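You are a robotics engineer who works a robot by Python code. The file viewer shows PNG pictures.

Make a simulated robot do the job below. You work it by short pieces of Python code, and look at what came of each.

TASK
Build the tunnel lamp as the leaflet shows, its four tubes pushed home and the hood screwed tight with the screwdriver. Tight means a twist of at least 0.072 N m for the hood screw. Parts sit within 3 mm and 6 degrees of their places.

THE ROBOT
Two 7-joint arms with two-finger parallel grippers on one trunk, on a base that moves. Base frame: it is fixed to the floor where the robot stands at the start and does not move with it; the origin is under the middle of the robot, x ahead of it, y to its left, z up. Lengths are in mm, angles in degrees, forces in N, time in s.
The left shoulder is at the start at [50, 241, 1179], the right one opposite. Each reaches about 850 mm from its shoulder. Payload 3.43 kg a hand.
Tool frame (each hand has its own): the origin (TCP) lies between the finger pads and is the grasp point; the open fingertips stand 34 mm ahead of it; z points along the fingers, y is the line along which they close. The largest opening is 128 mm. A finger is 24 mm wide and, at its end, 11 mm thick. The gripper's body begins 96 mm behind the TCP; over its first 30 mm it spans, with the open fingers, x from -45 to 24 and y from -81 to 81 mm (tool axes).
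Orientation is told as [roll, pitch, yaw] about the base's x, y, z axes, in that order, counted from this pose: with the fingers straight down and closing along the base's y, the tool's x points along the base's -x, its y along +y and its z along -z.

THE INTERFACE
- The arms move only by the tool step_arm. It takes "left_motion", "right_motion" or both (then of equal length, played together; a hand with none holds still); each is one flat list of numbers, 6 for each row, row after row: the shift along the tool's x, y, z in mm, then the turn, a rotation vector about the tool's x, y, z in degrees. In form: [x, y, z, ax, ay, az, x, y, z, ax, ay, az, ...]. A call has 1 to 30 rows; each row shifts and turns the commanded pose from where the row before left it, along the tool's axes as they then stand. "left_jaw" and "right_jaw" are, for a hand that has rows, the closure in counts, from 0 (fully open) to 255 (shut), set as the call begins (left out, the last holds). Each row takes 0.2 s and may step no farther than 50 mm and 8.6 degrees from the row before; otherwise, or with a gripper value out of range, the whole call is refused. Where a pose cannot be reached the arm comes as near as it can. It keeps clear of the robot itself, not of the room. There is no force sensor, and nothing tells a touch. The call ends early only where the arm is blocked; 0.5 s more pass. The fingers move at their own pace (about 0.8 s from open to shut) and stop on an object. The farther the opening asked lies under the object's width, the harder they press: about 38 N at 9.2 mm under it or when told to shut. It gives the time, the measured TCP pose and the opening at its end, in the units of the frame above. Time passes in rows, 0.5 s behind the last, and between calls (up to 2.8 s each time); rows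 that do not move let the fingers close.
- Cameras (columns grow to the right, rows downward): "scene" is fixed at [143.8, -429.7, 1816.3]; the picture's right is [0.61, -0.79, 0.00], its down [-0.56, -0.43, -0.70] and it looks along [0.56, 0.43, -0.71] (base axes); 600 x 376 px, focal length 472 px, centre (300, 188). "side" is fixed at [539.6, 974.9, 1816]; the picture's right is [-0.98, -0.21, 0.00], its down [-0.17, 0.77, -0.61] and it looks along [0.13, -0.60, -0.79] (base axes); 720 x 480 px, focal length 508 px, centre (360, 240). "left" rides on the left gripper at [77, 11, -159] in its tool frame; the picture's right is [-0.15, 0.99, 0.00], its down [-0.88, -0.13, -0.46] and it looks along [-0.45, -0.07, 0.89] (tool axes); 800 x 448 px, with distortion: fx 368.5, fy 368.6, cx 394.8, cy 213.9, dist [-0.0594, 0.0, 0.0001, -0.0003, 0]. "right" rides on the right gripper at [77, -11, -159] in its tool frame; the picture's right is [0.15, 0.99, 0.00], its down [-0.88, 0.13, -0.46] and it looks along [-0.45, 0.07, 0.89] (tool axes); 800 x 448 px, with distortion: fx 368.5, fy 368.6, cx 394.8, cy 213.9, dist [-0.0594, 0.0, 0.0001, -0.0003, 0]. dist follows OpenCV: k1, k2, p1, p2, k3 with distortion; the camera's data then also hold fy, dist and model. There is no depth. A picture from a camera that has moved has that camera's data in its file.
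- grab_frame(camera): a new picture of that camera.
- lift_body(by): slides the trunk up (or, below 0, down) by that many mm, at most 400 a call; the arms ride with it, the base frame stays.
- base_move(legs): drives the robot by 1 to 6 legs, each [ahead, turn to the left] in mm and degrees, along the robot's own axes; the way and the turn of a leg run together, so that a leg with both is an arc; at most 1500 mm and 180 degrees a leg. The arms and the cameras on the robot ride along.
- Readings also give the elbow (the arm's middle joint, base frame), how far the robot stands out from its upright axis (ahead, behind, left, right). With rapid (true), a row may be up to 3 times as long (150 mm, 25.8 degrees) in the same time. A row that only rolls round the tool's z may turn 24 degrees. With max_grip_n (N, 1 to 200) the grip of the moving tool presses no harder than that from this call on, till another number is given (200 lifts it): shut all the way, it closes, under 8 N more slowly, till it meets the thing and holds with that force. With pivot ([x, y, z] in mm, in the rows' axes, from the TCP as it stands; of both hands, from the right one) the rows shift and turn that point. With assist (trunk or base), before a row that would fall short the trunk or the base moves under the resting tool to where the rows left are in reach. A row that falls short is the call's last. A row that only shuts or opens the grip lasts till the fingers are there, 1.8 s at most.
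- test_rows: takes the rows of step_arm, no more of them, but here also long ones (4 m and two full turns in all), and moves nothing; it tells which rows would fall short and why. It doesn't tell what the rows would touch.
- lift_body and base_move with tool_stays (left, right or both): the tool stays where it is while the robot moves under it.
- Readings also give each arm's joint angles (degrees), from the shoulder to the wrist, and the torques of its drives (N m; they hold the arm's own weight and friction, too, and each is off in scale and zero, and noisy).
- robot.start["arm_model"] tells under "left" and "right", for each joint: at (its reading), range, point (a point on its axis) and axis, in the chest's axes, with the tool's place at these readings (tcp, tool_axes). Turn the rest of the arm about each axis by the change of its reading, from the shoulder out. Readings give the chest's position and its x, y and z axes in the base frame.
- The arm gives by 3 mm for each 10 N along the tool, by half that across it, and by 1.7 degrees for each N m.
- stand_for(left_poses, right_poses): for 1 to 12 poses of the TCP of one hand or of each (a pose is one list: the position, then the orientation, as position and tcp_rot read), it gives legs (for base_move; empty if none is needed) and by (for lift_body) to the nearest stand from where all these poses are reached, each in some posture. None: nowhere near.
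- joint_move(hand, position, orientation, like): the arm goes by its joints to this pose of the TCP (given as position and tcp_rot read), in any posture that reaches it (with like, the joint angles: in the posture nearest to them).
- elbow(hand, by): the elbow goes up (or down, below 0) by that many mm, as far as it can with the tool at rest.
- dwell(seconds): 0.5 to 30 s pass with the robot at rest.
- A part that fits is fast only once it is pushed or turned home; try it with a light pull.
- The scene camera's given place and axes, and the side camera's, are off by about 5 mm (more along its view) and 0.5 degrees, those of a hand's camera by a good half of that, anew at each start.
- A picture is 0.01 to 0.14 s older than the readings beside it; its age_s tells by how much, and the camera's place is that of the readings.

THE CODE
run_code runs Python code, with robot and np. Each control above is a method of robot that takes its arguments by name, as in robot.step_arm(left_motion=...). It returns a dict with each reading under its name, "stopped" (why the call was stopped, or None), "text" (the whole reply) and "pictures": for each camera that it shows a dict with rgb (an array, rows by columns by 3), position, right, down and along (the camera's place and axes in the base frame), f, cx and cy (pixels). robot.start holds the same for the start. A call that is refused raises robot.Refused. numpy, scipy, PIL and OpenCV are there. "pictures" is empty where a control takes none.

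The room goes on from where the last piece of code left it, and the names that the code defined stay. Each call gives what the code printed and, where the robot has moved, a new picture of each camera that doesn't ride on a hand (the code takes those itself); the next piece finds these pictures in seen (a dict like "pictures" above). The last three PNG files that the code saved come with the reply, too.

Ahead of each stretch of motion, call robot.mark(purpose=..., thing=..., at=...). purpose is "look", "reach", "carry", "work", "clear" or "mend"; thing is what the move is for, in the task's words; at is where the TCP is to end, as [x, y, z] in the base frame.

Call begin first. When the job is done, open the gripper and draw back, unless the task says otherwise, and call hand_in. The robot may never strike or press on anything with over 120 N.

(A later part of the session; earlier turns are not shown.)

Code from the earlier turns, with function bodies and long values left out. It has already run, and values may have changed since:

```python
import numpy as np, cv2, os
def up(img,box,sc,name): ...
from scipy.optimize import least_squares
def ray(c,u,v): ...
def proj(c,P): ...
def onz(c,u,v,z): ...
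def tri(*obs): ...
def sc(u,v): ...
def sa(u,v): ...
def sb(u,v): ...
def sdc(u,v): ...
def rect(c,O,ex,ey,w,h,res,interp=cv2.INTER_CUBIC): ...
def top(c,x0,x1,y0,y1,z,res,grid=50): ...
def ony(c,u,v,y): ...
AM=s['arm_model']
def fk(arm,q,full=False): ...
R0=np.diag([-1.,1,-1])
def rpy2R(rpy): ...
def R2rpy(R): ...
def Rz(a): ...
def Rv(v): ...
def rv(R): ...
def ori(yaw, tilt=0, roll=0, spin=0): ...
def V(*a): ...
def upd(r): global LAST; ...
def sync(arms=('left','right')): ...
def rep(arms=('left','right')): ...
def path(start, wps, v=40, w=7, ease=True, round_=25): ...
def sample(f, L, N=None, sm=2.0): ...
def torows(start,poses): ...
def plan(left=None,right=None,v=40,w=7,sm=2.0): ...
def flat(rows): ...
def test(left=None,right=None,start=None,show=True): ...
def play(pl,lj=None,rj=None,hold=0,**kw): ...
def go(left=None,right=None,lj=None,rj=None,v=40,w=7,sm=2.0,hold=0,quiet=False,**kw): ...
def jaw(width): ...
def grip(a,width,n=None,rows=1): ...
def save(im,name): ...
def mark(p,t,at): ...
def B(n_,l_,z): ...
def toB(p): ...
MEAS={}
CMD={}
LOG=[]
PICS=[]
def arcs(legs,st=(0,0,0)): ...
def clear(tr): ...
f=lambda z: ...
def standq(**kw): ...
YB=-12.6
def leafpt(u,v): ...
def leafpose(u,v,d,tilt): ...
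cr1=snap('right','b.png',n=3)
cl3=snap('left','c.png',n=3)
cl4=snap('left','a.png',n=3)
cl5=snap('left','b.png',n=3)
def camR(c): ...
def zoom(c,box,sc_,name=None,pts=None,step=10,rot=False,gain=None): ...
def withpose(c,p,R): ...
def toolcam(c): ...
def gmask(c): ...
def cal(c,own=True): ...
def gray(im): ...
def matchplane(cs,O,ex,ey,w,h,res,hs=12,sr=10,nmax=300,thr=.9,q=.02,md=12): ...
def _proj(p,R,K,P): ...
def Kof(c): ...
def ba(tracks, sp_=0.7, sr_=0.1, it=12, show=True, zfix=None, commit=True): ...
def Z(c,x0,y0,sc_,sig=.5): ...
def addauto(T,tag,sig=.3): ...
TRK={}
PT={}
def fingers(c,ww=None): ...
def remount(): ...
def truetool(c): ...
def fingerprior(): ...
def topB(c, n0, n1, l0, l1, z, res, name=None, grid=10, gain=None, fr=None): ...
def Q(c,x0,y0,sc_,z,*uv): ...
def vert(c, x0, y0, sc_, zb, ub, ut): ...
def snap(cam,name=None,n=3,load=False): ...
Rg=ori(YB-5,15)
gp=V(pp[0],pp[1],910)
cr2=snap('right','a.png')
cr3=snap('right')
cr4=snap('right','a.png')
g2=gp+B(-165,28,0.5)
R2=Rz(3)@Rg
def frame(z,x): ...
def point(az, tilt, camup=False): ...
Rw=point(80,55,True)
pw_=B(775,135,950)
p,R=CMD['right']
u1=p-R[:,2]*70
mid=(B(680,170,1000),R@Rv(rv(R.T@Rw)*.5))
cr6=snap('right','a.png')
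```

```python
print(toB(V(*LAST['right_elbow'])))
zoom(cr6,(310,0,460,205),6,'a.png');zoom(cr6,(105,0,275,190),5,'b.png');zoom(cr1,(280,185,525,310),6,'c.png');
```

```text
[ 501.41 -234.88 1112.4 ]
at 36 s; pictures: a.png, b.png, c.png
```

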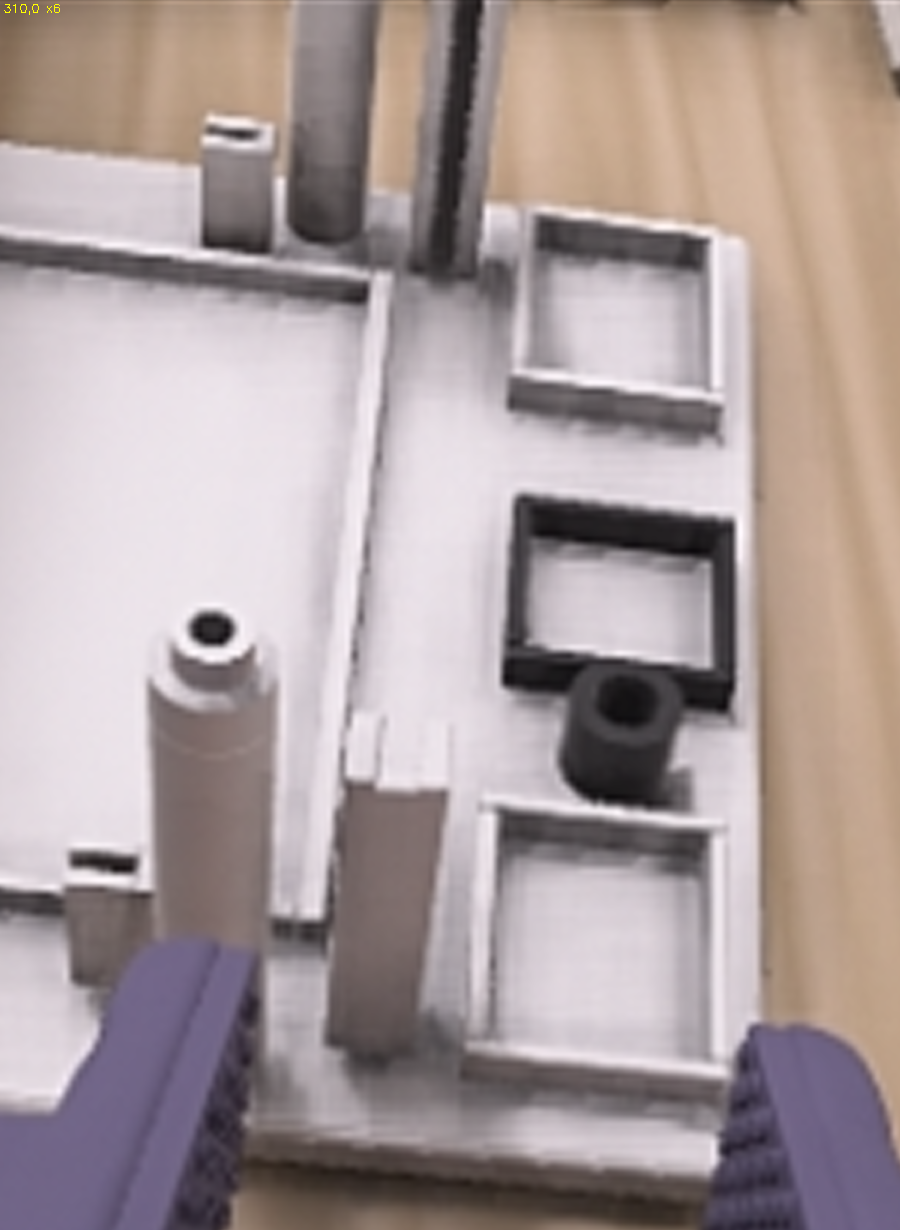

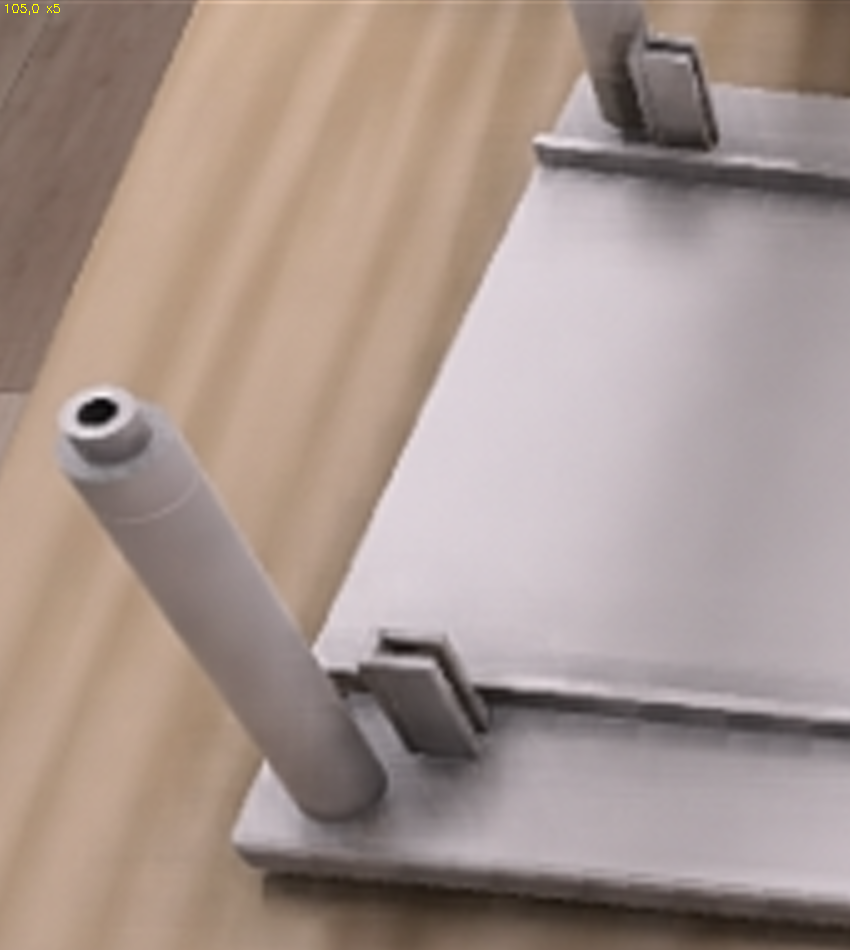

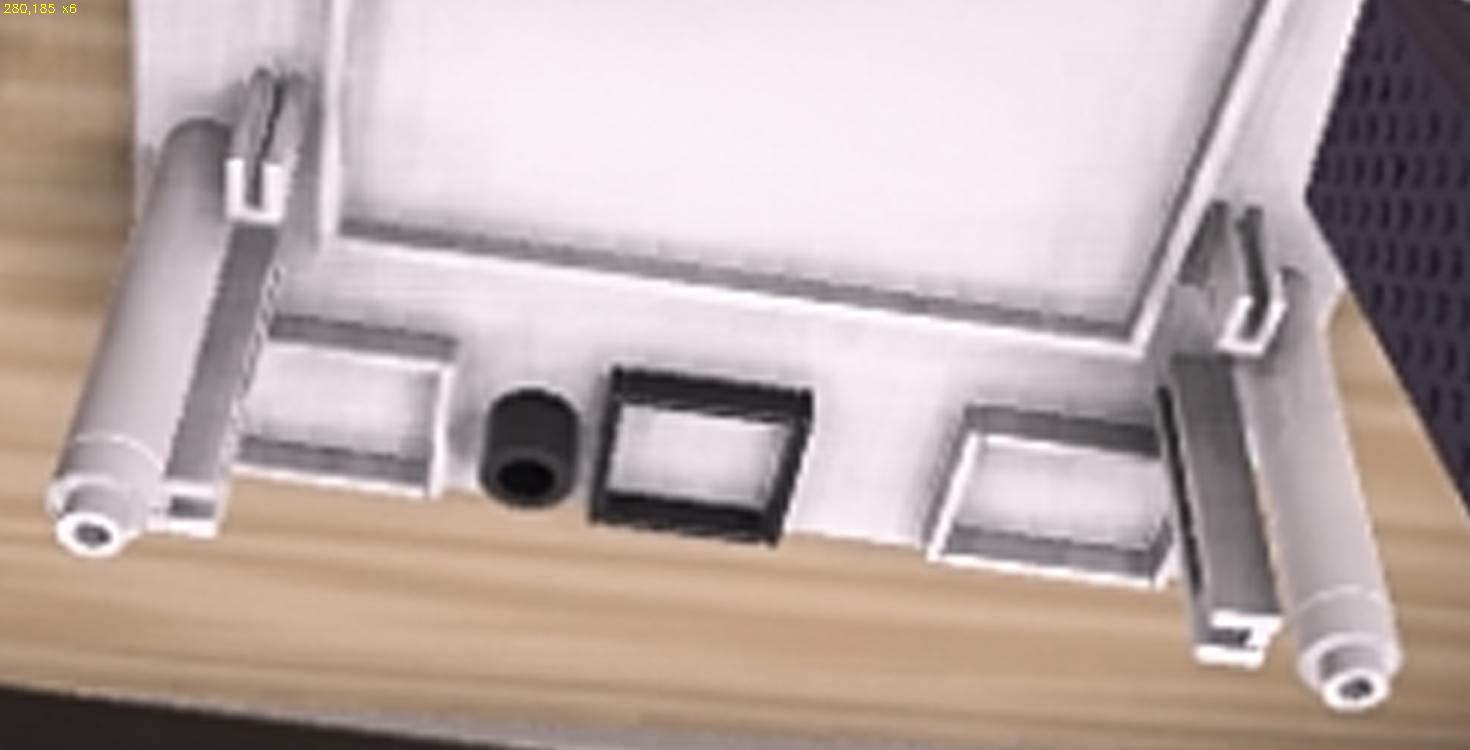

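```python
lib5=r'''
class NS(dict):
    __getattr__=dict.__getitem__
def fit(p0,obs,fixed=(),pri={},free_pics=True,sp_=.4,sr_=.06,show=True,extra=None):
    # obs: (picture, f(params)->world point, u, v, sigma[, normal])
    ks=[k for k in p0 if k not in fixed];ids=sorted({o[0]['id'] for o in obs if o[0]['cam'] in('left','right')}) if free_pics else []
    base={o[0]['id']:cal(o[0]) for o in obs}
    def un(z):
        p=NS(p0);p.update(zip(ks,z));cs=dict(base)
        for j,i in enumerate(ids):
            d=z[len(ks)+6*j:len(ks)+6*j+6];R=camR(base[i]);cs[i]=withpose(base[i],base[i]['position']+R@d[:3],R@Rv(d[3:]))
        return p,cs
    grp={i:[o for o in obs if o[0]['id']==i] for i in base}
    def res(z,parts=False):
        p,cs=un(z);out=[];pr={}
        for i,os_ in grp.items():
            e=proj(cs[i],np.array([o[1](p) for o in os_]))-np.array([o[2:4] for o in os_]);pr[i]=e
            for o,x in zip(os_,e): out+=[x@o[5]/o[4]] if len(o)>5 else list(x/o[4])
        if parts: return pr
        out=np.array(out);out=np.sign(out)*np.sqrt(2*4*(np.sqrt(1+out**2/4)-1))
        return np.r_[out,z[len(ks):]*np.tile([1/sp_]*3+[1/sr_]*3,len(ids)),[(p[k]-m)/s_ for k,(m,s_) in pri.items()],extra(p) if extra else []]
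    r=least_squares(res,np.r_[[p0[k] for k in ks],np.zeros(6*len(ids))],method='lm' if 0 else 'trf',x_scale='jac')
    p,cs=un(r.x);sd=np.sqrt(np.diag(np.linalg.pinv(r.jac.T@r.jac)))
    if show:
        print(', '.join(f'{k} {p[k]:.2f}({e:.2f})' for k,e in zip(ks,sd)))
        for i,e in res(r.x,True).items():
            d=np.array([abs(x@o[5]) if len(o)>5 else np.linalg.norm(x) for o,x in zip(grp[i],e)])
            print('  pic',i,'n',len(d),'med %.2f'%np.median(d),'big',[(j,round(float(x),1)) for j,x in enumerate(d) if x>1.2][:12])
    return p,cs
def T4(nn,ll,z,yaw): return (B(nn,ll,z),Rz(YB+yaw))
def ap(T,*x): return T[0]+T[1]@(np.array(x,float) if len(x)==3 else np.array(x[0],float))
def inv(T,P): return T[1].T@(np.array(P)-T[0])
def mul(A,Bq): return (A[0]+A[1]@Bq[0],A[1]@Bq[1])
def ivT(A): return (-A[1].T@A[0],A[1].T)
def rectl(T,x0,x1,y0,y1,z): return np.array([ap(T,x,y,z) for x,y in((x0,y0),(x1,y0),(x1,y1),(x0,y1),(x0,y0))])
def circ(T,x,y,z,r,N=32): return np.array([ap(T,x+r*np.cos(a),y+r*np.sin(a),z) for a in np.linspace(0,2*np.pi,N+1)])
def boxl(T,x0,x1,y0,y1,z0,z1): return [rectl(T,x0,x1,y0,y1,z0),rectl(T,x0,x1,y0,y1,z1)]+[np.array([ap(T,x,y,z0),ap(T,x,y,z1)]) for x in(x0,x1) for y in(y0,y1)]
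def dense(L,N=6): return np.vstack([L[:1]]+[a+(b-a)*t for a,b in zip(L[:-1],L[1:]) for t in np.linspace(0,1,N+1)[1:]])
def lines(k,Ls): return [proj(k,dense(np.atleast_2d(L)) if len(np.atleast_2d(L))>1 else L) for L in Ls]
def look(c,center,rad,sc_,Ls=None,name=None,k=None,gain=None,both=False):
    k=cal(c) if k is None else k;u,v=proj(k,center)[0];rad=np.broadcast_to(rad,2);box=(round(u-rad[0]),round(v-rad[1]),round(u-rad[0])+2*rad[0],round(v-rad[1])+2*rad[1])
    o=zoom(c,box,sc_,pts=lines(k,Ls) if Ls is not None else None,gain=gain)
    if both: o=np.hstack([zoom(c,box,sc_,gain=gain),o])
    if name: save(o,name)
    return o
def bpt(e,key):
    code=compile(e,'x','eval')
    return lambda p:ap(T4(p['n'+key],p['l'+key],p['z0'],p['a'+key]),eval(code,{},p))
def OB(c,x0,y0,sc_,key,items,sig=.4): return [(c,bpt(e,key),x0+u/sc_,y0+v/sc_,sig) for e,u,v in items]
'''
open('lib5.py','w').write(lib5);exec(lib5)
BP=dict(nA=857.6,lA=304.3,aA=-5.6,nB=697,lB=325,aB=-8,z0=839.7,px=72,py=92,ph=84,x0=-86,x1=155,hw=104.5,cx=130,ca=18,cy=70,cb=23,fh=8,tx=132,ta=18,ty=0,tb=18,th=8,rx=134,ry=-32,rh=14,sx=92,sa=6,s0=78,s1=90,sh=66,kc=0,k0=52,k1=63,ky=80,kb=4,kh=24)
obsB=OB(cr6,310,0,6,'B',[('px,-py,ph',211,628),('cx-ca,cy+cb,fh',527,208),('cx+ca,cy+cb,fh',722,230),('cx-ca,cy-cb,fh',510,376),('cx+ca,cy-cb,fh',724,402),('cx-ca,cy-cb,0',510,407),('cx+ca,cy-cb,0',721,431),
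('tx-ta,ty+tb,th',515,494),('tx+ta,ty+tb,th',737,515),('tx-ta,ty-tb,th',503,657),('tx+ta,ty-tb,th',733,682),('tx-ta,ty-tb,0',503,686),('tx+ta,ty-tb,0',731,710),('rx,ry,rh',626,696),
('cx-ca,-cy+cb,fh',480,799),('cx+ca,-cy+cb,fh',727,819),('cx-ca,-cy-cb,fh',466,1050),('cx+ca,-cy-cb,fh',728,1074),
('sx-sa,-s0,sh',353,713),('sx+sa,-s0,sh',454,720),('sx-sa,-s1,sh',345,784),('sx+sa,-s1,sh',449,791),('sx-sa,-s1,0',328,1043),('sx+sa,-s1,0',420,1052),('sx-sa,s0,0',412,270),('sx+sa,s0,0',475,277),
('kc+k0,ky+kb,kh',206,116),('kc+k1,ky+kb,kh',274,122),('kc+k0,ky-kb,kh',202,146),('kc+k1,ky-kb,kh',273,153),('kc+k0,ky-kb,0',203,244),('kc+k1,ky-kb,0',268,251),('kc+k0,-ky+kb,kh',69,840),('kc+k0,-ky-kb,kh',66,884),('x1,hw,0',748,238)])
obsB+=OB(cr6,105,0,5,'B',[('-px,-py,ph',97,411),('x0,-hw,0',231,838),('x0,hw,0',585,74),('kc-k1,-ky-kb,kh',359,667),('kc-k0,-ky-kb,kh',432,669),('kc-k1,-ky+kb,kh',380,631),('kc-k0,-ky+kb,kh',445,636),('kc-k1,-ky-kb,0',410,752),('kc-k0,-ky-kb,0',474,757),('kc-k0,ky+kb,kh',697,39),('kc-k0,ky-kb,kh',692,69)])
obsB+=OB(cr1,280,185,6,'A',[('px,-py,ph',92,534),('px,py,ph',1356,688),('tx+ta,ty-tb,th',590,521),('tx+ta,ty+tb,th',777,546),('tx-ta,ty-tb,0',613,366),('tx-ta,ty+tb,0',812,391),('rx,ry,rh',528,476),
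('cx-ca,-cy+cb,fh',457,362),('cx+ca,-cy+cb,fh',440,499),('cx-ca,cy-cb,fh',967,428),('cx+ca,cy-cb,fh',925,560),('cx+ca,cy+cb,fh',1163,589),
('sx-sa,s0,sh',1213,611),('sx-sa,s1,sh',1283,618),('sx+sa,s0,sh',1195,661),('sx+sa,s1,sh',1263,667),('sx-sa,s0,0',1171,352),('sx-sa,-s0,sh',224,487),('sx+sa,-s0,sh',215,534),
('kc+k0,-ky-kb,kh',227,158),('kc+k0,-ky+kb,kh',283,163),('kc+k1,-ky-kb,kh',226,219),('kc+k1,-ky+kb,kh',277,223),('kc+k0,ky-kb,kh',1236,296),('kc+k0,ky+kb,kh',1287,301),('kc+k1,ky-kb,kh',1218,350),('kc+k1,ky+kb,kh',1265,355)])
obsB+=OB(cr1,265,30,4,'A',[('-px,-py,ph',90,355),('-px,py,ph',1279,538),('x0,-hw,0',141,64),('x0,hw,0',1222,245),('kc-k1,-ky-kb,kh',221,259),('kc-k1,-ky+kb,kh',269,262),('kc-k0,-ky-kb,kh',219,317),('kc-k0,-ky+kb,kh',265,320),('kc-k1,ky-kb,kh',1068,393),('kc-k1,ky+kb,kh',1108,399),('kc-k0,ky-kb,kh',1052,445),('kc-k0,ky+kb,kh',1090,449)])
obsB+=OB(cr2,280,60,3.4,'A',[('-px,-py,ph',381,408),('-px,py,ph',1308,545),('x0,-hw,0',350,120),('x0,hw,0',1214,272),('rx,ry,rh',483,795),('x1,-hw,0',263,777)],.5)
obsB+=OB(cl4,0,160,4,'A',[('px,py,ph',118,892),('x0,hw,0',214,90)],.5)+OB(cl3,0,0,2,'A',[('px,py,ph',117,561),('x1,hw,0',314,493)],.6)
obsB+=OB(PICS[3],150,100,3.6,'A',[('-px,-py,ph',793,626),('-px,py,ph',1257,720),('x0,-hw,0',782,476),('x0,hw,0',1250,575)],.5)
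BP,cs=fit(BP,obsB)
def baselines(T,p=None):
    p=p or BP;L=[rectl(T,p.x0,p.x1,-p.hw,p.hw,0),rectl(T,p.tx-p.ta,p.tx+p.ta,p.ty-p.tb,p.ty+p.tb,p.th),circ(T,p.rx,p.ry,p.rh,4)]
    for g in(1,-1):
        L+=[rectl(T,p.cx-p.ca,p.cx+p.ca,g*(p.cy-p.cb),g*(p.cy+p.cb),p.fh),rectl(T,p.sx-p.sa,p.sx+p.sa,g*p.s0,g*p.s1,p.sh)]
        for h in(1,-1): L+=[circ(T,h*p.px,g*p.py,p.ph,2.2),rectl(T,p.kc+h*p.k0,p.kc+h*p.k1,g*(p.ky-p.kb),g*(p.ky+p.kb),p.kh)]
    return L
TB=T4(BP.nB,BP.lB,BP.z0,BP.aB)
zoom(cr6,(105,0,460,205),4,'a.png',pts=lines(cs[cr6['id']],baselines(TB)));
```

```text
nA 858.10(0.39), lA 304.35(0.31), aA -5.54(0.06), nB 692.71(0.57), lB 330.69(0.68), aB -7.50(0.08), z0 840.70(0.49), px 72.50(0.17), py 92.26(0.18), ph 82.10(0.25), x0 -87.49(0.24), x1 151.85(0.51), hw 104.19(0.21), cx 127.22(0.33), ca 18.72(0.13), cy 70.25(0.19), cb 23.41(0.15), fh 6.56(0.23), tx 129.04(0.34), ta 18.49(0.16), ty -0.07(0.22), tb 18.36(0.17), th 6.59(0.32), rx 128.69(0.48), ry -30.99(0.35), rh 13.65(0.49), sx 95.17(0.27), sa 6.23(0.11), s0 79.58(0.21), s1 90.90(0.25), sh 57.08(0.24), kc 0.21(0.17), k0 51.79(0.13), k1 63.39(0.16), ky 80.57(0.16), kb 4.01(0.08), kh 22.78(0.19)
  pic 18 n 46 med 0.50 big [(30, 2.3), (31, 2.4), (37, 1.6), (43, 1.3), (45, 1.5)]
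  pic 5 n 39 med 0.51 big [(17, 1.2)]
  pic 14 n 6 med 0.52 big []
  pic 8 n 2 med 1.34 big [(0, 1.3), (1, 1.4)]
  pic 7 n 2 med 1.49 big [(1, 2.2)]
  pic 3 n 4 med 0.32 big []
at 36 s; pictures: a.png
```

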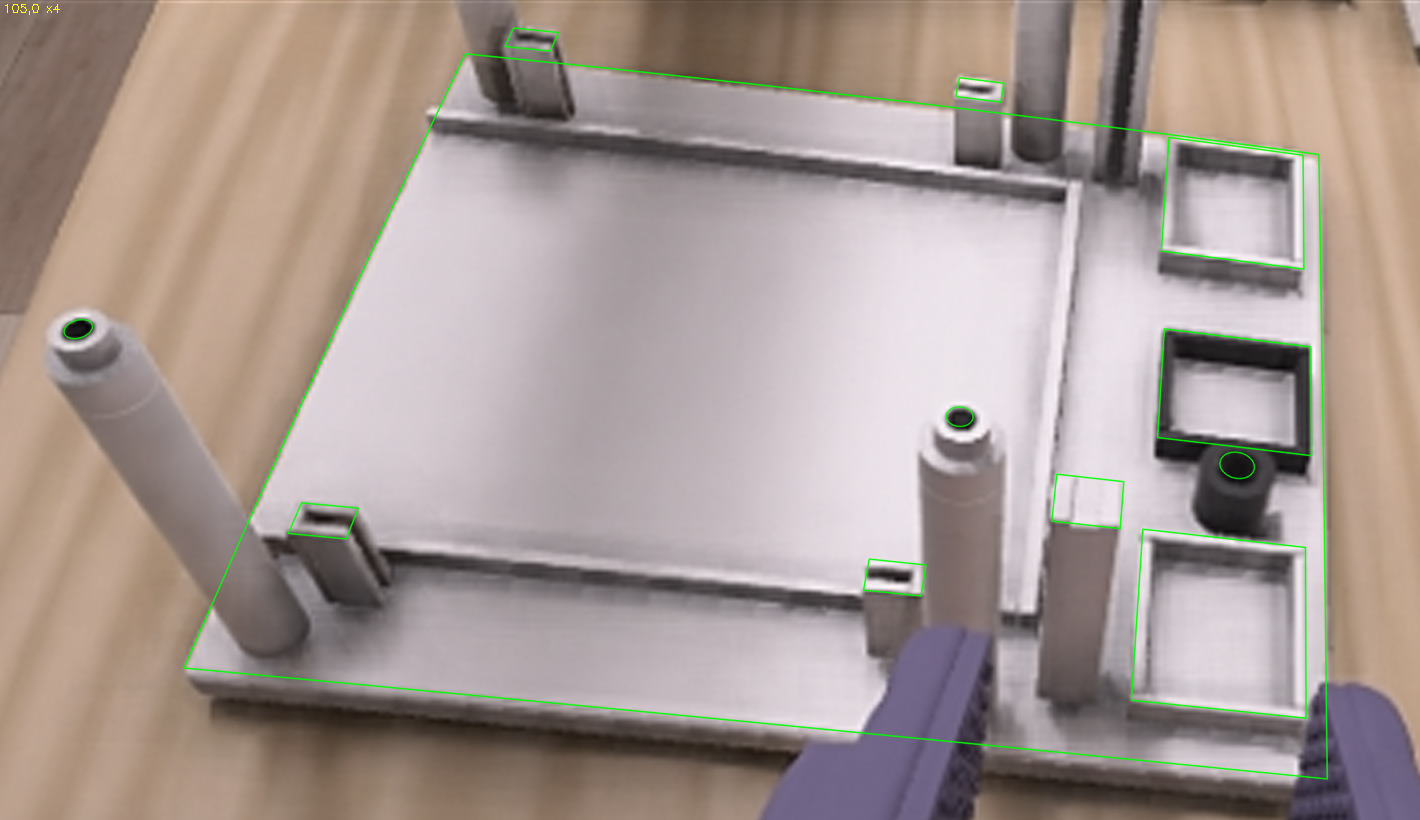

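```python
ZT=839.5
def chokelines(T,p): return boxl(T,-p.a,p.a,-p.b,p.b,0,p.h)+[rectl(T,-p.ca,p.ca,-p.cb,p.cb,p.ch-1)]
CK=NS(a=15,b=20,h=20.8,ca=11,cb=12,ch=34)
K1=T4(657.05,620.7,ZT,1.3);K2=T4(635.8,558.0,ZT,-70.2)
a=look(cl5,ap(K1,0,0,20),(45,45),6,chokelines(K1,CK));b=look(cl5,ap(K2,0,0,20),(45,45),6,chokelines(K2,CK))
c=look(PICS[3],ap(K1,0,-30,20),(54,30),10,chokelines(K1,CK)+chokelines(K2,CK))
save(np.vstack([np.hstack([a,b]),c]),'a.png')
zoom(cl4,(495,85,615,180),8,'b.png');
```

```text
at 36 s; pictures: a.png, b.png
```

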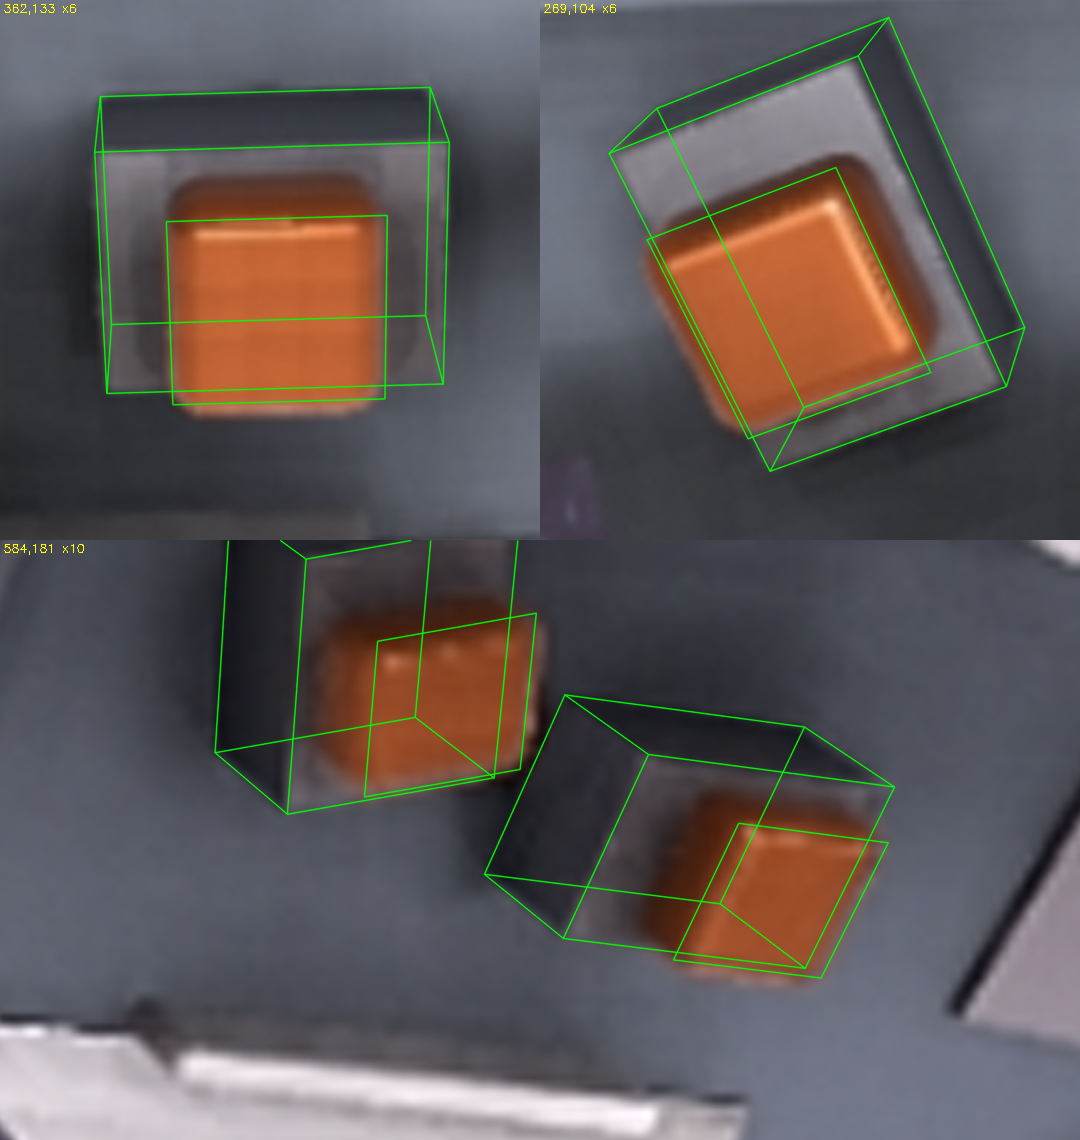

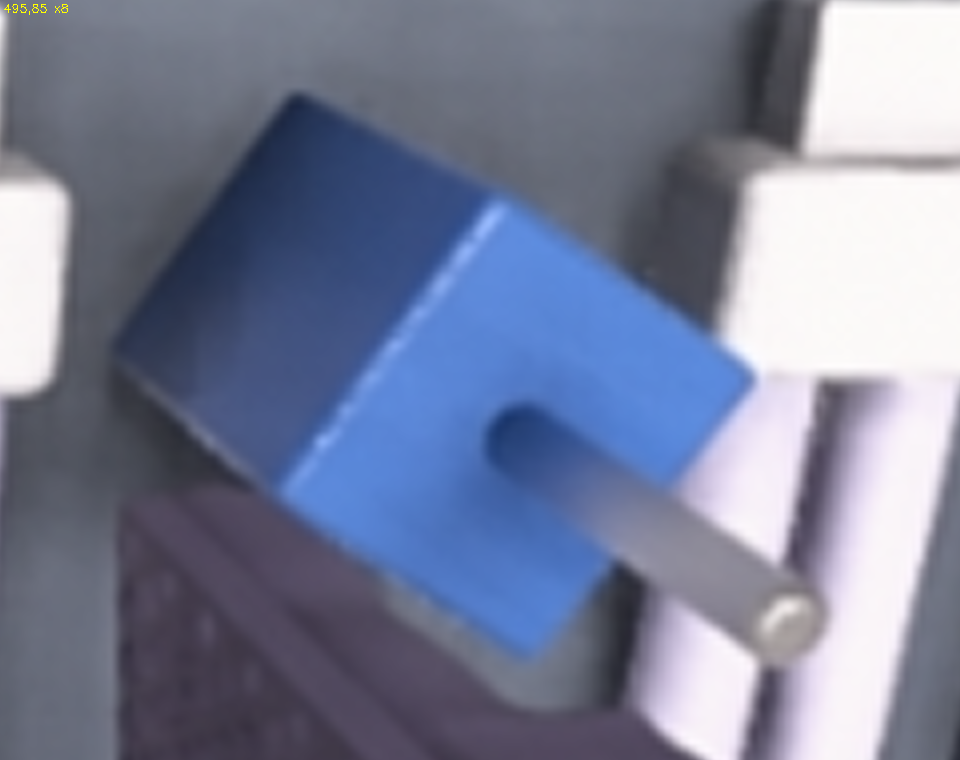

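```python
def rep(arms=('left','right')):
    r=LAST
    if r.get('stopped'): print('STOPPED:',r['stopped'])
    for a in arms:
        p,R=MEAS[a];pc,Rc=CMD[a]
        print(a[0].upper(),toB(p).round(1),'w',r[a+'_grip_width'],'err',toB(p-pc).round(1),toB(rv(R@Rc.T)).round(1),'q',np.round(r[a+'_joint angles']).astype(int),'elb',toB(V(*r[a+'_elbow'])).round().astype(int),'t',r['clock'])
def U(T,dz): return (T[0]+V(0,0,dz),T[1])
def back(T,d): return (T[0]-T[1][:,2]*d,T[1])
CK=NS(a=15,b=20,h=20.8,ca=12,cb=11.5,ch=35)
GK=(V(0,0,CK.h+35),R0)   # tool in the choke's frame
g=mul(K1,GK);seatR=mul(TB,(V(BP.cx,-BP.cy,0),np.eye(3)));seatL=mul(TB,(V(BP.cx,BP.cy,0),np.eye(3)))
test(left=[U(g,25),g,U(g,105),U(mul(seatR,GK),105),mul(seatR,GK)])
mark('reach','choke',g[0])
go(left=[U(g,22),(*g,15)],lj=jaw(42))
c=snap('left');grip('left',0,n=25);c2=snap('left')
save(np.hstack([look(x,ap(K1,0,0,20),(60,60),5,chokelines(K1,CK)) for x in(c,c2)]),'a.png')
```

```text
left hand would fall short: row 4, 5 (row 4: the arm would meet the robot's body; short by 358.0 mm and 8.0 degrees; another posture of the arm reaches the last pose; with assist the robot looks for a place from which the rows are in reach)
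L [658.7 620.8 895.3] w 42.2 err [1.7 0.1 0. ] [0.1 0.2 0.1] q [126 -10 143 110  59  42 114] elb [ 562  433 1348] t 37.2
L [659.  621.1 895.3] w 23.6 err [1.9 0.4 0. ] [-0.1  0.2  0. ] q [126 -10 143 110  59  42 114] elb [ 566  434 1345] t 38.5
at 39 s; pictures: scene, side, a.png
```

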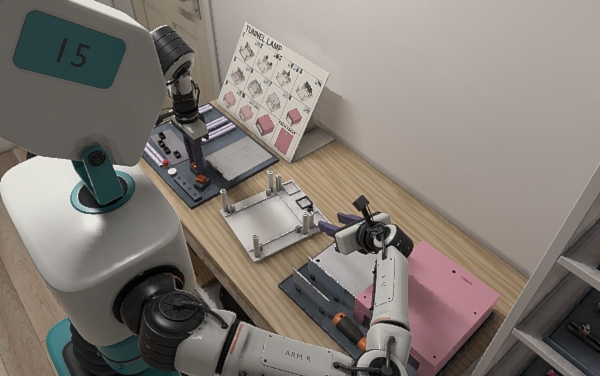

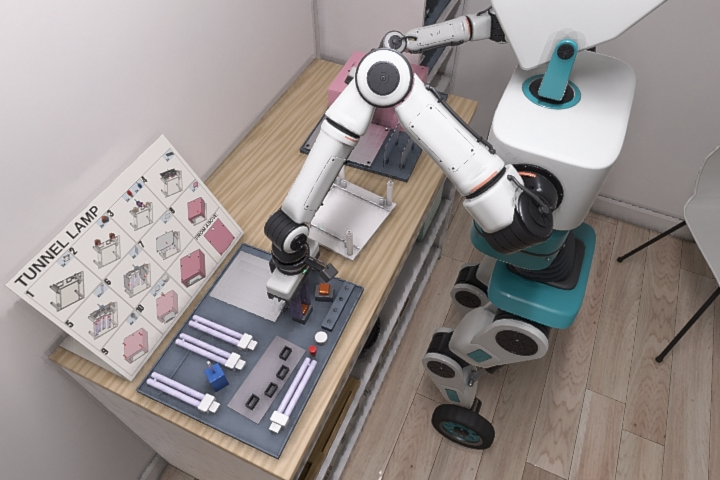

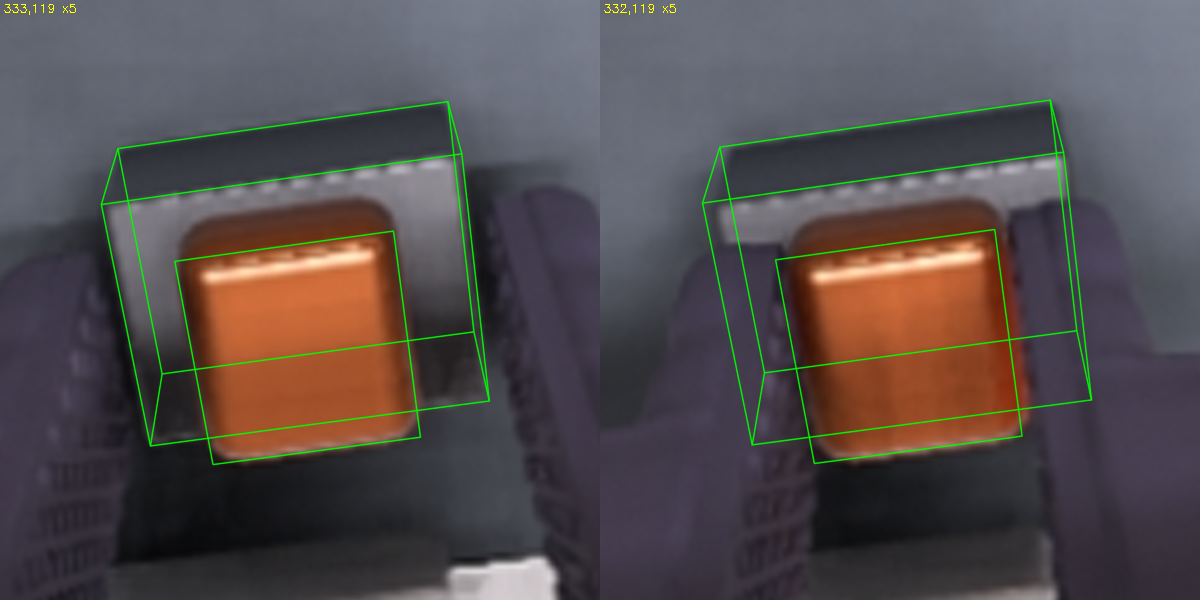

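```python
lib6=r'''
QL=np.array(AM['left']['range'])
def chest(): return (V(*LAST['chest position']),np.array(LAST['chest axes'],float).T)
def fkw(arm,q,C=None):
    C=C or chest();P,R,pp,ax=fk(arm,q,True);return C[0]+C[1]@P,C[1]@R,C[0]+pp@C[1].T,ax@C[1].T
def ik(arm,T,q0,C=None,pref=None,it=60,wp=.0):
    q=np.array(q0,float)
    for _ in range(it):
        P,R,pp,ax=fkw(arm,q,C);e=np.r_[T[0]-P,np.radians(rv(T[1]@R.T))*200]
        J=np.vstack([np.cross(ax,P-pp).T,ax.T*200]);Ji=J.T@np.linalg.inv(J@J.T+100*np.eye(6))
        dq=np.degrees(Ji@e)
        if pref is not None: dq+=(np.eye(7)-np.linalg.pinv(J)@J)@(np.array(pref)-q)*wp
        m=abs(dq).max();q=np.clip(q+dq*min(1,15/max(m,1e-9)),QL[:,0]+1,QL[:,1]-1)
        if m<.02: break
    P,R,pp,ax=fkw(arm,q,C)
    return q,max(np.linalg.norm(T[0]-P),np.linalg.norm(rv(T[1]@R.T))*3),toB(pp[3])
NAT=V(95,20,-80,90,-80,80,-60)
def reach(arm,Ts,q0=None,C=None):
    q=V(*LAST[arm+'_joint angles']) if q0 is None else q0
    for T in Ts:
        q,e,el=ik(arm,T,q,C,pref=np.r_[NAT[:6],q[6]],wp=.15);print('  ',toB(T[0]).round(),q.round().astype(int),'miss %.0f'%e,'elbow',el.round())
    return q
'''
open('lib6.py','w').write(lib6);exec(lib6)
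q0=V(*LAST['left_joint angles'])
st=(B(640,620,1060),CMD['left'][1]);qs,_,_=ik('left',st,q0);print(qs)
en=(B(770,400,1060),mul(seatR,GK)[1])
reach('left',[en,U(mul(seatR,GK),100),mul(seatR,GK),mul(seatL,GK),mul(K2,GK)],NAT)
qe,_,_=ik('left',en,NAT,pref=NAT,wp=.15)
for t in np.linspace(0,1,11):
    P,R,pp,ax=fkw('left',qs+(qe-qs)*t);print(round(t,1),toB(P).round(),toB(R[:,2]),toB(pp[3]).round(),toB(pp[5]).round())
```

```text
[144.03 -19.83 131.19 110.15  43.66  64.44 121.28]
   [ 770.  400. 1060.] [ 100   31  -84   82  -83  102 -135] miss 0 elbow [ 576.  620. 1231.]
   [810. 244. 997.] [  96    2  -91   55  -85   93 -135] miss 0 elbow [ 614.  471. 1213.]
   [810. 244. 897.] [  87    2  -95   56  -90   84 -134] miss 0 elbow [ 615.  471. 1163.]
   [828. 384. 897.] [  87   22  -94   66  -90   84 -144] miss 0 elbow [ 599.  576. 1164.]
   [636. 558. 895.] [  88   71  -97  119  -95   82 -171] miss 93 elbow [ 422.  766. 1173.]
0.0 [ 640.  620. 1060.] [-0. -0. -1.] [ 490.  387. 1412.] [ 640.  620. 1296.]
0.1 [ 541.  742. 1117.] [-0.18  0.17 -0.97] [ 507.  417. 1408.] [ 583.  702. 1346.]
0.2 [ 407.  803. 1199.] [-0.44  0.24 -0.87] [ 522.  446. 1400.] [ 511.  746. 1403.]
0.3 [ 277.  785. 1301.] [-0.7   0.16 -0.7 ] [ 534.  472. 1389.] [ 442.  747. 1466.]
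0.4 [ 194.  690. 1409.] [-0.86 -0.07 -0.51] [ 545.  495. 1376.] [ 396.  706. 1529.]
0.5 [ 188.  543. 1495.] [-0.85 -0.39 -0.36] [ 556.  516. 1359.] [ 389.  634. 1580.]
0.6 [ 270.  386. 1529.] [-0.66 -0.68 -0.32] [ 565.  536. 1339.] [ 425.  546. 1606.]
0.7 [ 415.  269. 1490.] [-0.36 -0.82 -0.44] [ 573.  556. 1316.] [ 501.  463. 1593.]
0.8 [ 579.  227. 1380.] [-0.08 -0.75 -0.66] [ 578.  576. 1290.] [ 599.  403. 1535.]
0.9 [ 710.  275. 1222.] [ 0.05 -0.45 -0.89] [ 580.  597. 1261.] [ 697.  380. 1432.]
1.0 [ 770.  400. 1060.] [-0. -0. -1.] [ 576.  620. 1231.] [ 770.  400. 1296.]
at 39 s; pictures: none, as the robot has not moved
```

```python
NATF=V(95,20,-80,90,90,-80,45)
def simj(qs,qe,show=True):
    Ps=[fkw('left',qs+(qe-qs)*t) for t in np.linspace(0,1,21)];a,b=Ps[0][0],Ps[-1][0];d=(b-a)/np.linalg.norm(b-a)
    dev=max(np.linalg.norm(P[0]-(a+d*np.clip((P[0]-a)@d,0,np.linalg.norm(b-a)))) for P in Ps)
    if show:
        for P,R,pp,ax in Ps[::2]: print(toB(P).round(),toB(R[:,2]),'elb',toB(pp[3]).round(),'wr',toB(pp[5]).round())
    return round(dev),round(min(P[0][2] for P in Ps)-min(a[2],b[2])),round(min(P[2][3][2] for P in Ps)),round(max(toB(P[0])[0] for P in Ps))
for tl in(0,30,45,60):
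  for zs in(1000,1060):
    st=(B(740+tl*1.5,600,zs+tl*.6),ori(YB+1,tl));qs,e1,_=ik('left',st,q0,pref=V(100,-10,100,90,90,80,115),wp=.1)
    en=(B(760+tl*1.5,420,zs+tl*.6),ori(YB-7.5,tl));qe,e2,_=ik('left',en,NATF,pref=NATF,wp=.15)
    print(tl,zs,qs.round(),qe.round(),round(e1),round(e2),simj(qs,qe,False))
```

```text
0 1000 [106. -22. 101.  92.  76.  86. 120.] [ 95.  36. -87.  89.  94. -96.  46.] 46 0 (813, 0, 1203, 808)
0 1060 [109. -22.  96.  89.  73.  94. 121.] [ 100.   35.  -84.   86.   98. -102.   45.] 42 0 (782, 0, 1229, 799)
30 1000 [119. -22. 117. 111. 101.  65.  99.] [ 92.  47. -85. 109.  69. -78.  56.] 60 0 (855, 0, 1191, 818)
30 1060 [123. -22. 111. 108.  94.  70. 105.] [ 99.  45. -82. 106.  76. -84.  53.] 68 0 (834, 0, 1218, 812)
45 1000 [117. -22. 119. 118. 124.  65.  84.] [ 87.  50. -83. 116.  51. -71.  63.] 72 0 (845, 0, 1170, 832)
45 1060 [125. -22. 116. 116. 113.  65.  91.] [ 94.  49. -81. 114.  59. -76.  59.] 73 0 (838, 0, 1198, 828)
60 1000 [112. -22. 120. 121. 147.  70.  73.] [ 77.  52. -80. 119.  29. -65.  70.] 84 0 (813, 0, 1138, 850)
60 1060 [120. -22. 117. 121. 137.  69.  78.] [ 86.  52. -78. 119.  39. -68.  66.] 88 0 (815, 0, 1169, 850)
at 39 s; pictures: none, as the robot has not moved
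```

```python
st=(B(740,680,1000),ori(YB+1,0));qs,e1,_=ik('left',st,q0);print(qs.round(),e1)
en=(B(760,420,1000),ori(YB-7.5,0));qe,e2,_=ik('left',en,NATF,pref=NATF,wp=.15);print(qe.round())
print(simj(qs,qe))
# the present posture with the robot turned right
def Cturn(a,nn=253.9,ll=237.,z=1178.6): return (B(nn,ll,z),Rz(YB+a))
for a in(-25,-35,-45):
    print(a)
    for T in (U(mul(seatR,GK),100),mul(seatR,GK),mul(seatL,GK),mul(K2,GK),(B(730,870,890),ori(YB,0)),(B(595,530,890),ori(YB,0))):
        q,e,el=ik('left',T,V(100,0,90,80,80,90,110),Cturn(a),pref=V(105,5,80,90,80,95,110),wp=.1);print('  ',toB(T[0]).round(),q.round(),round(e),el.round())
```

```text
[125.  -6. 131.  83.  46.  65. 127.] 7.298717893860676e-06
[ 95.  36. -87.  89.  94. -96.  46.]
[ 740.  680. 1000.] [-0. -0. -1.] elb [ 565.  463. 1349.] wr [ 740.  680. 1236.]
[ 693.  882. 1084.] [ 0.09  0.48 -0.87] elb [ 570.  490. 1340.] wr [ 673.  768. 1290.]
[ 589. 1018. 1246.] [-0.03  0.87 -0.49] elb [ 574.  513. 1332.] wr [ 597.  812. 1361.]
[ 477. 1037. 1455.] [-0.24  0.97  0.07] elb [ 575.  534. 1322.] wr [ 533.  808. 1438.]
[ 414.  928. 1658.] [-0.34  0.7   0.63] elb [ 576.  552. 1312.] wr [ 494.  763. 1510.]
[ 437.  726. 1788.] [-0.23  0.16  0.96] elb [ 577.  568. 1299.] wr [ 491.  687. 1562.]
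[ 543.  500. 1794.] [ 0.08 -0.41  0.91] elb [ 578.  583. 1284.] wr [ 524.  597. 1580.]
[ 684.  328. 1666.] [ 0.42 -0.77  0.47] elb [ 578.  597. 1267.] wr [ 584.  511. 1555.]
[ 795.  259. 1441.] [ 0.59 -0.79 -0.19] elb [ 577.  612. 1247.] wr [ 657.  446. 1484.]
[ 824.  302. 1193.] [ 0.43 -0.47 -0.77] elb [ 573.  628. 1225.] wr [ 722.  413. 1374.]
[ 760.  420. 1000.] [-0. -0. -1.] elb [ 565.  646. 1203.] wr [ 760.  420. 1236.]
(850, 0, 1203, 824)
-25
   [810. 244. 997.] [105. -22. 102. 104.  81.  88. 147.] 181 [ 619.  225. 1252.]
   [810. 244. 897.] [112. -22. 132.  95.  73.  62. 152.] 84 [ 608.  225. 1278.]
   [828. 384. 897.] [ 91. -22. 100.  98.  90.  80. 129.] 55 [ 627.  221. 1183.]
   [636. 558. 895.] [ 82. -14.  95. 135. 101.  91.  13.] 0 [ 652.  258. 1132.]
   [730. 870. 890.] [ 89.  49. 101.  60.  86.  81.  96.] 0 [ 677.  578. 1171.]
   [595. 530. 890.] [ 85. -19. 101. 143. 103.  86.  78.] 11 [ 636.  233. 1151.]
-35
   [810. 244. 997.] [ 85. -22.  74. 107.  90. 104. 141.] 125 [ 618.  157. 1159.]
   [810. 244. 897.] [105. -22. 118. 105.  82.  68. 143.] 73 [ 610.  160. 1246.]
   [828. 384. 897.] [ 89. -20.  97. 106.  93.  83. 121.] 0 [ 627.  163. 1169.]
   [636. 558. 895.] [ 81.   4.  98. 138. 102.  92.   3.] 0 [ 705.  265. 1126.]
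   [730. 870. 890.] [ 95.  65. 101.  58.  79.  78.  94.] 0 [ 692.  578. 1186.]
   [595. 530. 890.] [ 85.   1. 104. 143. 104.  87.  66.] 24 [ 698.  247. 1146.]
-45
   [810. 244. 997.] [ 93. -22.  83. 112.  85.  97. 135.] 50 [ 599.   95. 1195.]
   [810. 244. 897.] [ 93. -22. 103. 112.  91.  79. 134.] 44 [ 599.   95. 1192.]
   [828. 384. 897.] [ 89.  -8.  98. 113.  94.  83. 113.] 0 [ 662.  136. 1171.]
   [636. 558. 895.] [ 82.  24. 102. 137. 101.  89.  -7.] 0 [ 754.  282. 1138.]
   [730. 870. 890.] [109.  83.  90.  50.  76.  78.  93.] 0 [ 693.  578. 1185.]
   [595. 530. 890.] [ 86.  23. 105. 143. 104.  86.  54.] 20 [ 754.  275. 1153.]
at 39 s; pictures: none, as the robot has not moved
```

```python
Rk=CMD['left'][1]
st=(B(690,680,1075),Rk)
r=test(left=[U(CMD['left'],60),st])
if 'every row' in r['text']:
    mark('carry','choke',mul(seatR,GK)[0])
    go(left=[U(CMD['left'],60),st],lj=255,max_grip_n=38)
    en=(B(720,450,1075),mul(seatR,GK)[1]);qe,e2,_=ik('left',en,NATF,pref=NATF,wp=.15);print(qe.round())
    try:
        r=upd(robot.joint_move(hand='left',position=[float(x) for x in en[0]],orientation=[float(x) for x in R2rpy(en[1])],like=[float(x) for x in qe]));print(r['text'])
        CMD['left']=en;rep(['left'])
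    except robot.Refused as e: print('refused',e)
c=snap('left','a.png')
```

```text
every row is in reach
L [ 691.1  681.4 1075.8] w 23.4 err [1.1 1.4 0.8] [-0.1  0.2  0.1] q [137  -9 127  90  40  71 124] elb [ 525  445 1395] t 40.5
[ 102.   43.  -82.   97.  101. -105.   48.]
refused it found no way there; nothing moved
at 41 s; pictures: scene, side, a.png
```

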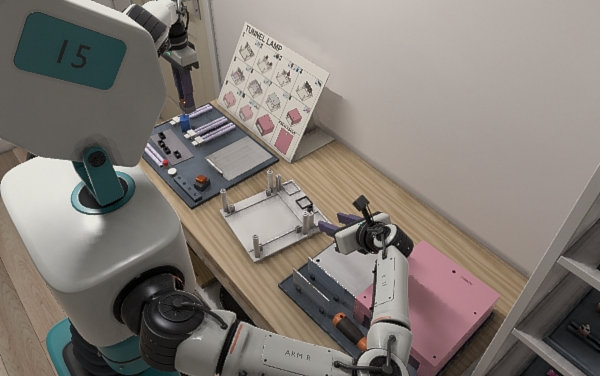

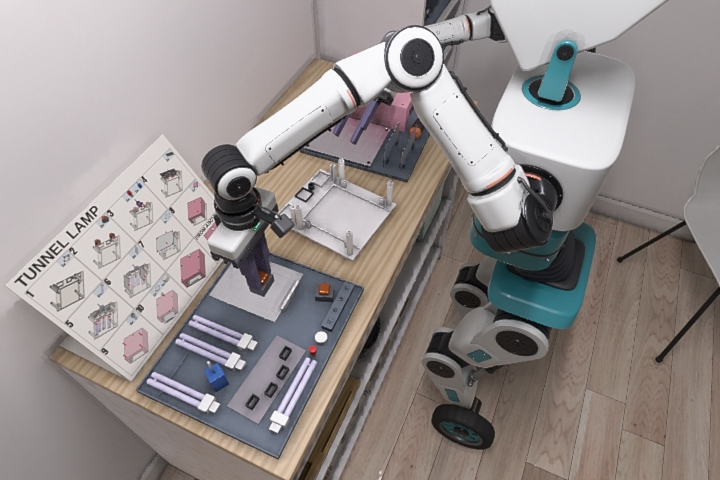

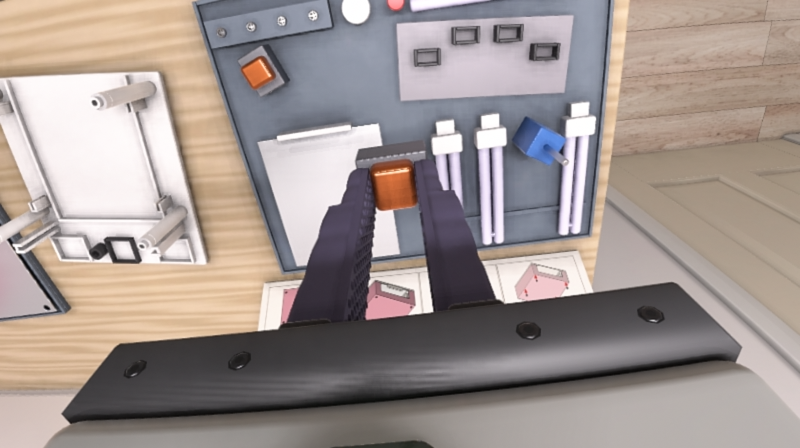

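```python
cl6=c
from scipy.optimize import minimize
q0=V(*LAST['left_joint angles']);C_=chest()
def seg(qs,qe,N=9):
    Ps=[fkw('left',qs+(qe-qs)*t,C_) for t in np.linspace(0,1,N)];a,b=Ps[0][0],Ps[-1][0];L=np.linalg.norm(b-a);d=(b-a)/L
    dev=np.array([np.linalg.norm(P[0]-(a+d*np.clip((P[0]-a)@d,0,L))) for P in Ps]);T=np.array([toB(P[0]) for P in Ps]);E=np.array([toB(P[2][3]) for P in Ps])
    return dev,T,E,min(a[2],b[2])-T[:,2],np.array([P[1][2,2] for P in Ps])
h_=lambda x:np.maximum(x,0)
def cost(z,qs_=None):
    qs_=[q0]+list(z.reshape(-1,7))+[qe];out=[]
    for a,b in zip(qs_[:-1],qs_[1:]):
        dev,T,E,sk,zz=seg(a,b)
        out+=[dev*.15,h_(dev-150),h_(sk-25),h_(T[:,0]-880),h_(1050-T[:,2]),h_(600-T[:,0]),h_(350-T[:,1]),h_(980-E[:,2]),h_(np.minimum(440-E[:,1],1e9)),h_(zz-.3)*100,np.linalg.norm(np.diff(T,axis=0),axis=1)*.3,(b-a)*.1]
    return np.concatenate(out)
best=[]
for zi in ([60,20,20,90,0,-30,90],[70,30,10,70,50,-40,80],[70,20,0,80,-30,-70,90]):
    r=least_squares(cost,np.array(zi,float),bounds=(QL[:,0]+8,QL[:,1]-8),max_nfev=40);best.append((r.cost,r.x));print(round(r.cost),r.x.round())
qm=min(best,key=lambda x:x[0])[1]
print(simj(q0,qm));print(simj(qm,qe))
```

```text
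10365 [ 19.  67.  48.  13. 125. -79.  86.]
10431 [ 23.  70.  47.  12. 123. -80.  86.]
16695 [ 103.   15.   36.   16. -149.  -75.   87.]
[ 692.  681. 1078.] [-0. -0. -1.] elb [ 525.  446. 1397.] wr [ 693.  682. 1314.]
[ 724.  805. 1043.] [ 0.11  0.25 -0.96] elb [ 565.  489. 1350.] wr [ 699.  746. 1270.]
[ 722.  934. 1031.] [ 0.13  0.54 -0.83] elb [ 589.  531. 1294.] wr [ 692.  805. 1227.]
[ 701. 1047. 1048.] [ 0.11  0.8  -0.59] elb [ 597.  571. 1234.] wr [ 676.  858. 1187.]
[ 680. 1128. 1089.] [ 0.11  0.96 -0.27] elb [ 587.  610. 1176.] wr [ 654.  902. 1152.]
[ 674. 1170. 1134.] [0.19 0.98 0.06] elb [ 561.  646. 1125.] wr [ 630.  938. 1120.]
[ 685. 1176. 1165.] [0.35 0.88 0.32] elb [ 524.  678. 1086.] wr [ 603.  968. 1089.]
[ 701. 1158. 1167.] [0.56 0.69 0.46] elb [ 479.  707. 1062.] wr [ 570.  994. 1059.]
[ 705. 1126. 1141.] [0.75 0.47 0.46] elb [ 432.  732. 1054.] wr [ 528. 1017. 1031.]
[ 686. 1092. 1101.] [0.9  0.23 0.37] elb [ 389.  753. 1061.] wr [ 474. 1037. 1013.]
[ 640. 1062. 1064.] [0.97 0.03 0.22] elb [ 353.  769. 1081.] wr [ 410. 1056. 1012.]
(160, -33, 1054, 726)
[ 640. 1062. 1064.] [0.97 0.03 0.22] elb [ 353.  769. 1081.] wr [ 410. 1056. 1012.]
[ 705.  996. 1081.] [ 0.97 -0.2   0.16] elb [ 376.  763. 1077.] wr [ 477. 1044. 1043.]
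[ 761.  918. 1098.] [ 0.9  -0.42  0.07] elb [ 401.  756. 1077.] wr [ 548. 1018. 1080.]
[ 803.  831. 1115.] [ 0.79 -0.61 -0.04] elb [ 426.  747. 1082.] wr [ 617.  976. 1124.]
[ 828.  741. 1128.] [ 0.64 -0.75 -0.18] elb [ 450.  738. 1092.] wr [ 678.  918. 1171.]
[ 836.  653. 1136.] [ 0.46 -0.81 -0.35] elb [ 473.  729. 1106.] wr [ 727.  845. 1219.]
[ 828.  575. 1136.] [ 0.3  -0.79 -0.53] elb [ 494.  719. 1124.] wr [ 758.  763. 1262.]
[ 808.  513. 1128.] [ 0.16 -0.69 -0.71] elb [ 512.  708. 1147.] wr [ 771.  675. 1295.]
[ 780.  470. 1113.] [ 0.06 -0.51 -0.86] elb [ 525.  697. 1172.] wr [ 767.  590. 1316.]
[ 750.  449. 1094.] [ 0.01 -0.27 -0.96] elb [ 535.  687. 1201.] wr [ 748.  512. 1321.]
[ 720.  450. 1075.] [ 0. -0. -1.] elb [ 539.  676. 1231.] wr [ 720.  450. 1311.]
(158, 0, 1077, 836)
at 41 s; pictures: none, as the robot has not moved
```

```python
best2=[]
for zi in ([80,5,50,70,60,20,100,70,30,-30,70,70,-60,70],[90,0,80,70,70,30,110,60,25,0,70,60,-50,80],[85,10,70,60,90,0,100,70,40,-40,60,90,-60,70]):
    r=least_squares(cost,np.array(zi,float),bounds=(np.tile(QL[:,0]+8,2),np.tile(QL[:,1]-8,2)),max_nfev=40);best2.append((r.cost,r.x));print(round(r.cost),r.x.round())
qa,qb=min(best2,key=lambda x:x[0])[1].reshape(2,7)
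for a,b in((q0,qa),(qa,qb),(qb,qe)):
    dev,T,E,sk,zz=seg(a,b,5);print(dev.round(),sk.max().round());print(np.c_[T,E].round(),zz)
```

```text
3863 [  75.   -5.   80.   69.   41.   19.   99.    8.   57.   38.   57.  120. -100.   73.]
3822 [  76.   -6.   83.   69.   39.   16.   99.    7.   58.   39.   53.  125. -105.   73.]
3819 [  75.   -5.   82.   69.   40.   17.   99.    6.   59.   38.   52.  127. -105.   73.]
[ 0. 55. 82. 66.  0.] 25.0
[[ 692.  681. 1078.  525.  446. 1397.]
 [ 692.  800. 1049.  574.  453. 1334.]
 [ 699.  897. 1056.  605.  459. 1260.]
 [ 737.  952. 1077.  616.  464. 1181.]
 [ 811.  955. 1074.  606.  468. 1102.]] [-1.   -0.92 -0.69 -0.38 -0.11]
[ 0. 65. 46. 28.  0.] 0.0
[[ 811.  955. 1074.  606.  468. 1102.]
 [ 823. 1015. 1091.  564.  554. 1024.]
 [ 821.  982. 1109.  487.  633.  981.]
 [ 772.  889. 1086.  403.  701.  986.]
 [ 655.  805. 1053.  336.  751. 1034.]] [-0.11  0.2   0.35  0.2  -0.07]
[ 0. 45. 41. 15.  0.] 0.0
[[ 655.  805. 1053.  336.  751. 1034.]
 [ 726.  661. 1053.  409.  734. 1038.]
 [ 747.  531. 1070.  478.  715. 1076.]
 [ 735.  453. 1076.  525.  695. 1145.]
 [ 720.  450. 1075.  539.  676. 1231.]] [-0.07 -0.26 -0.56 -0.87 -1.  ]
at 41 s; pictures: none, as the robot has not moved
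```

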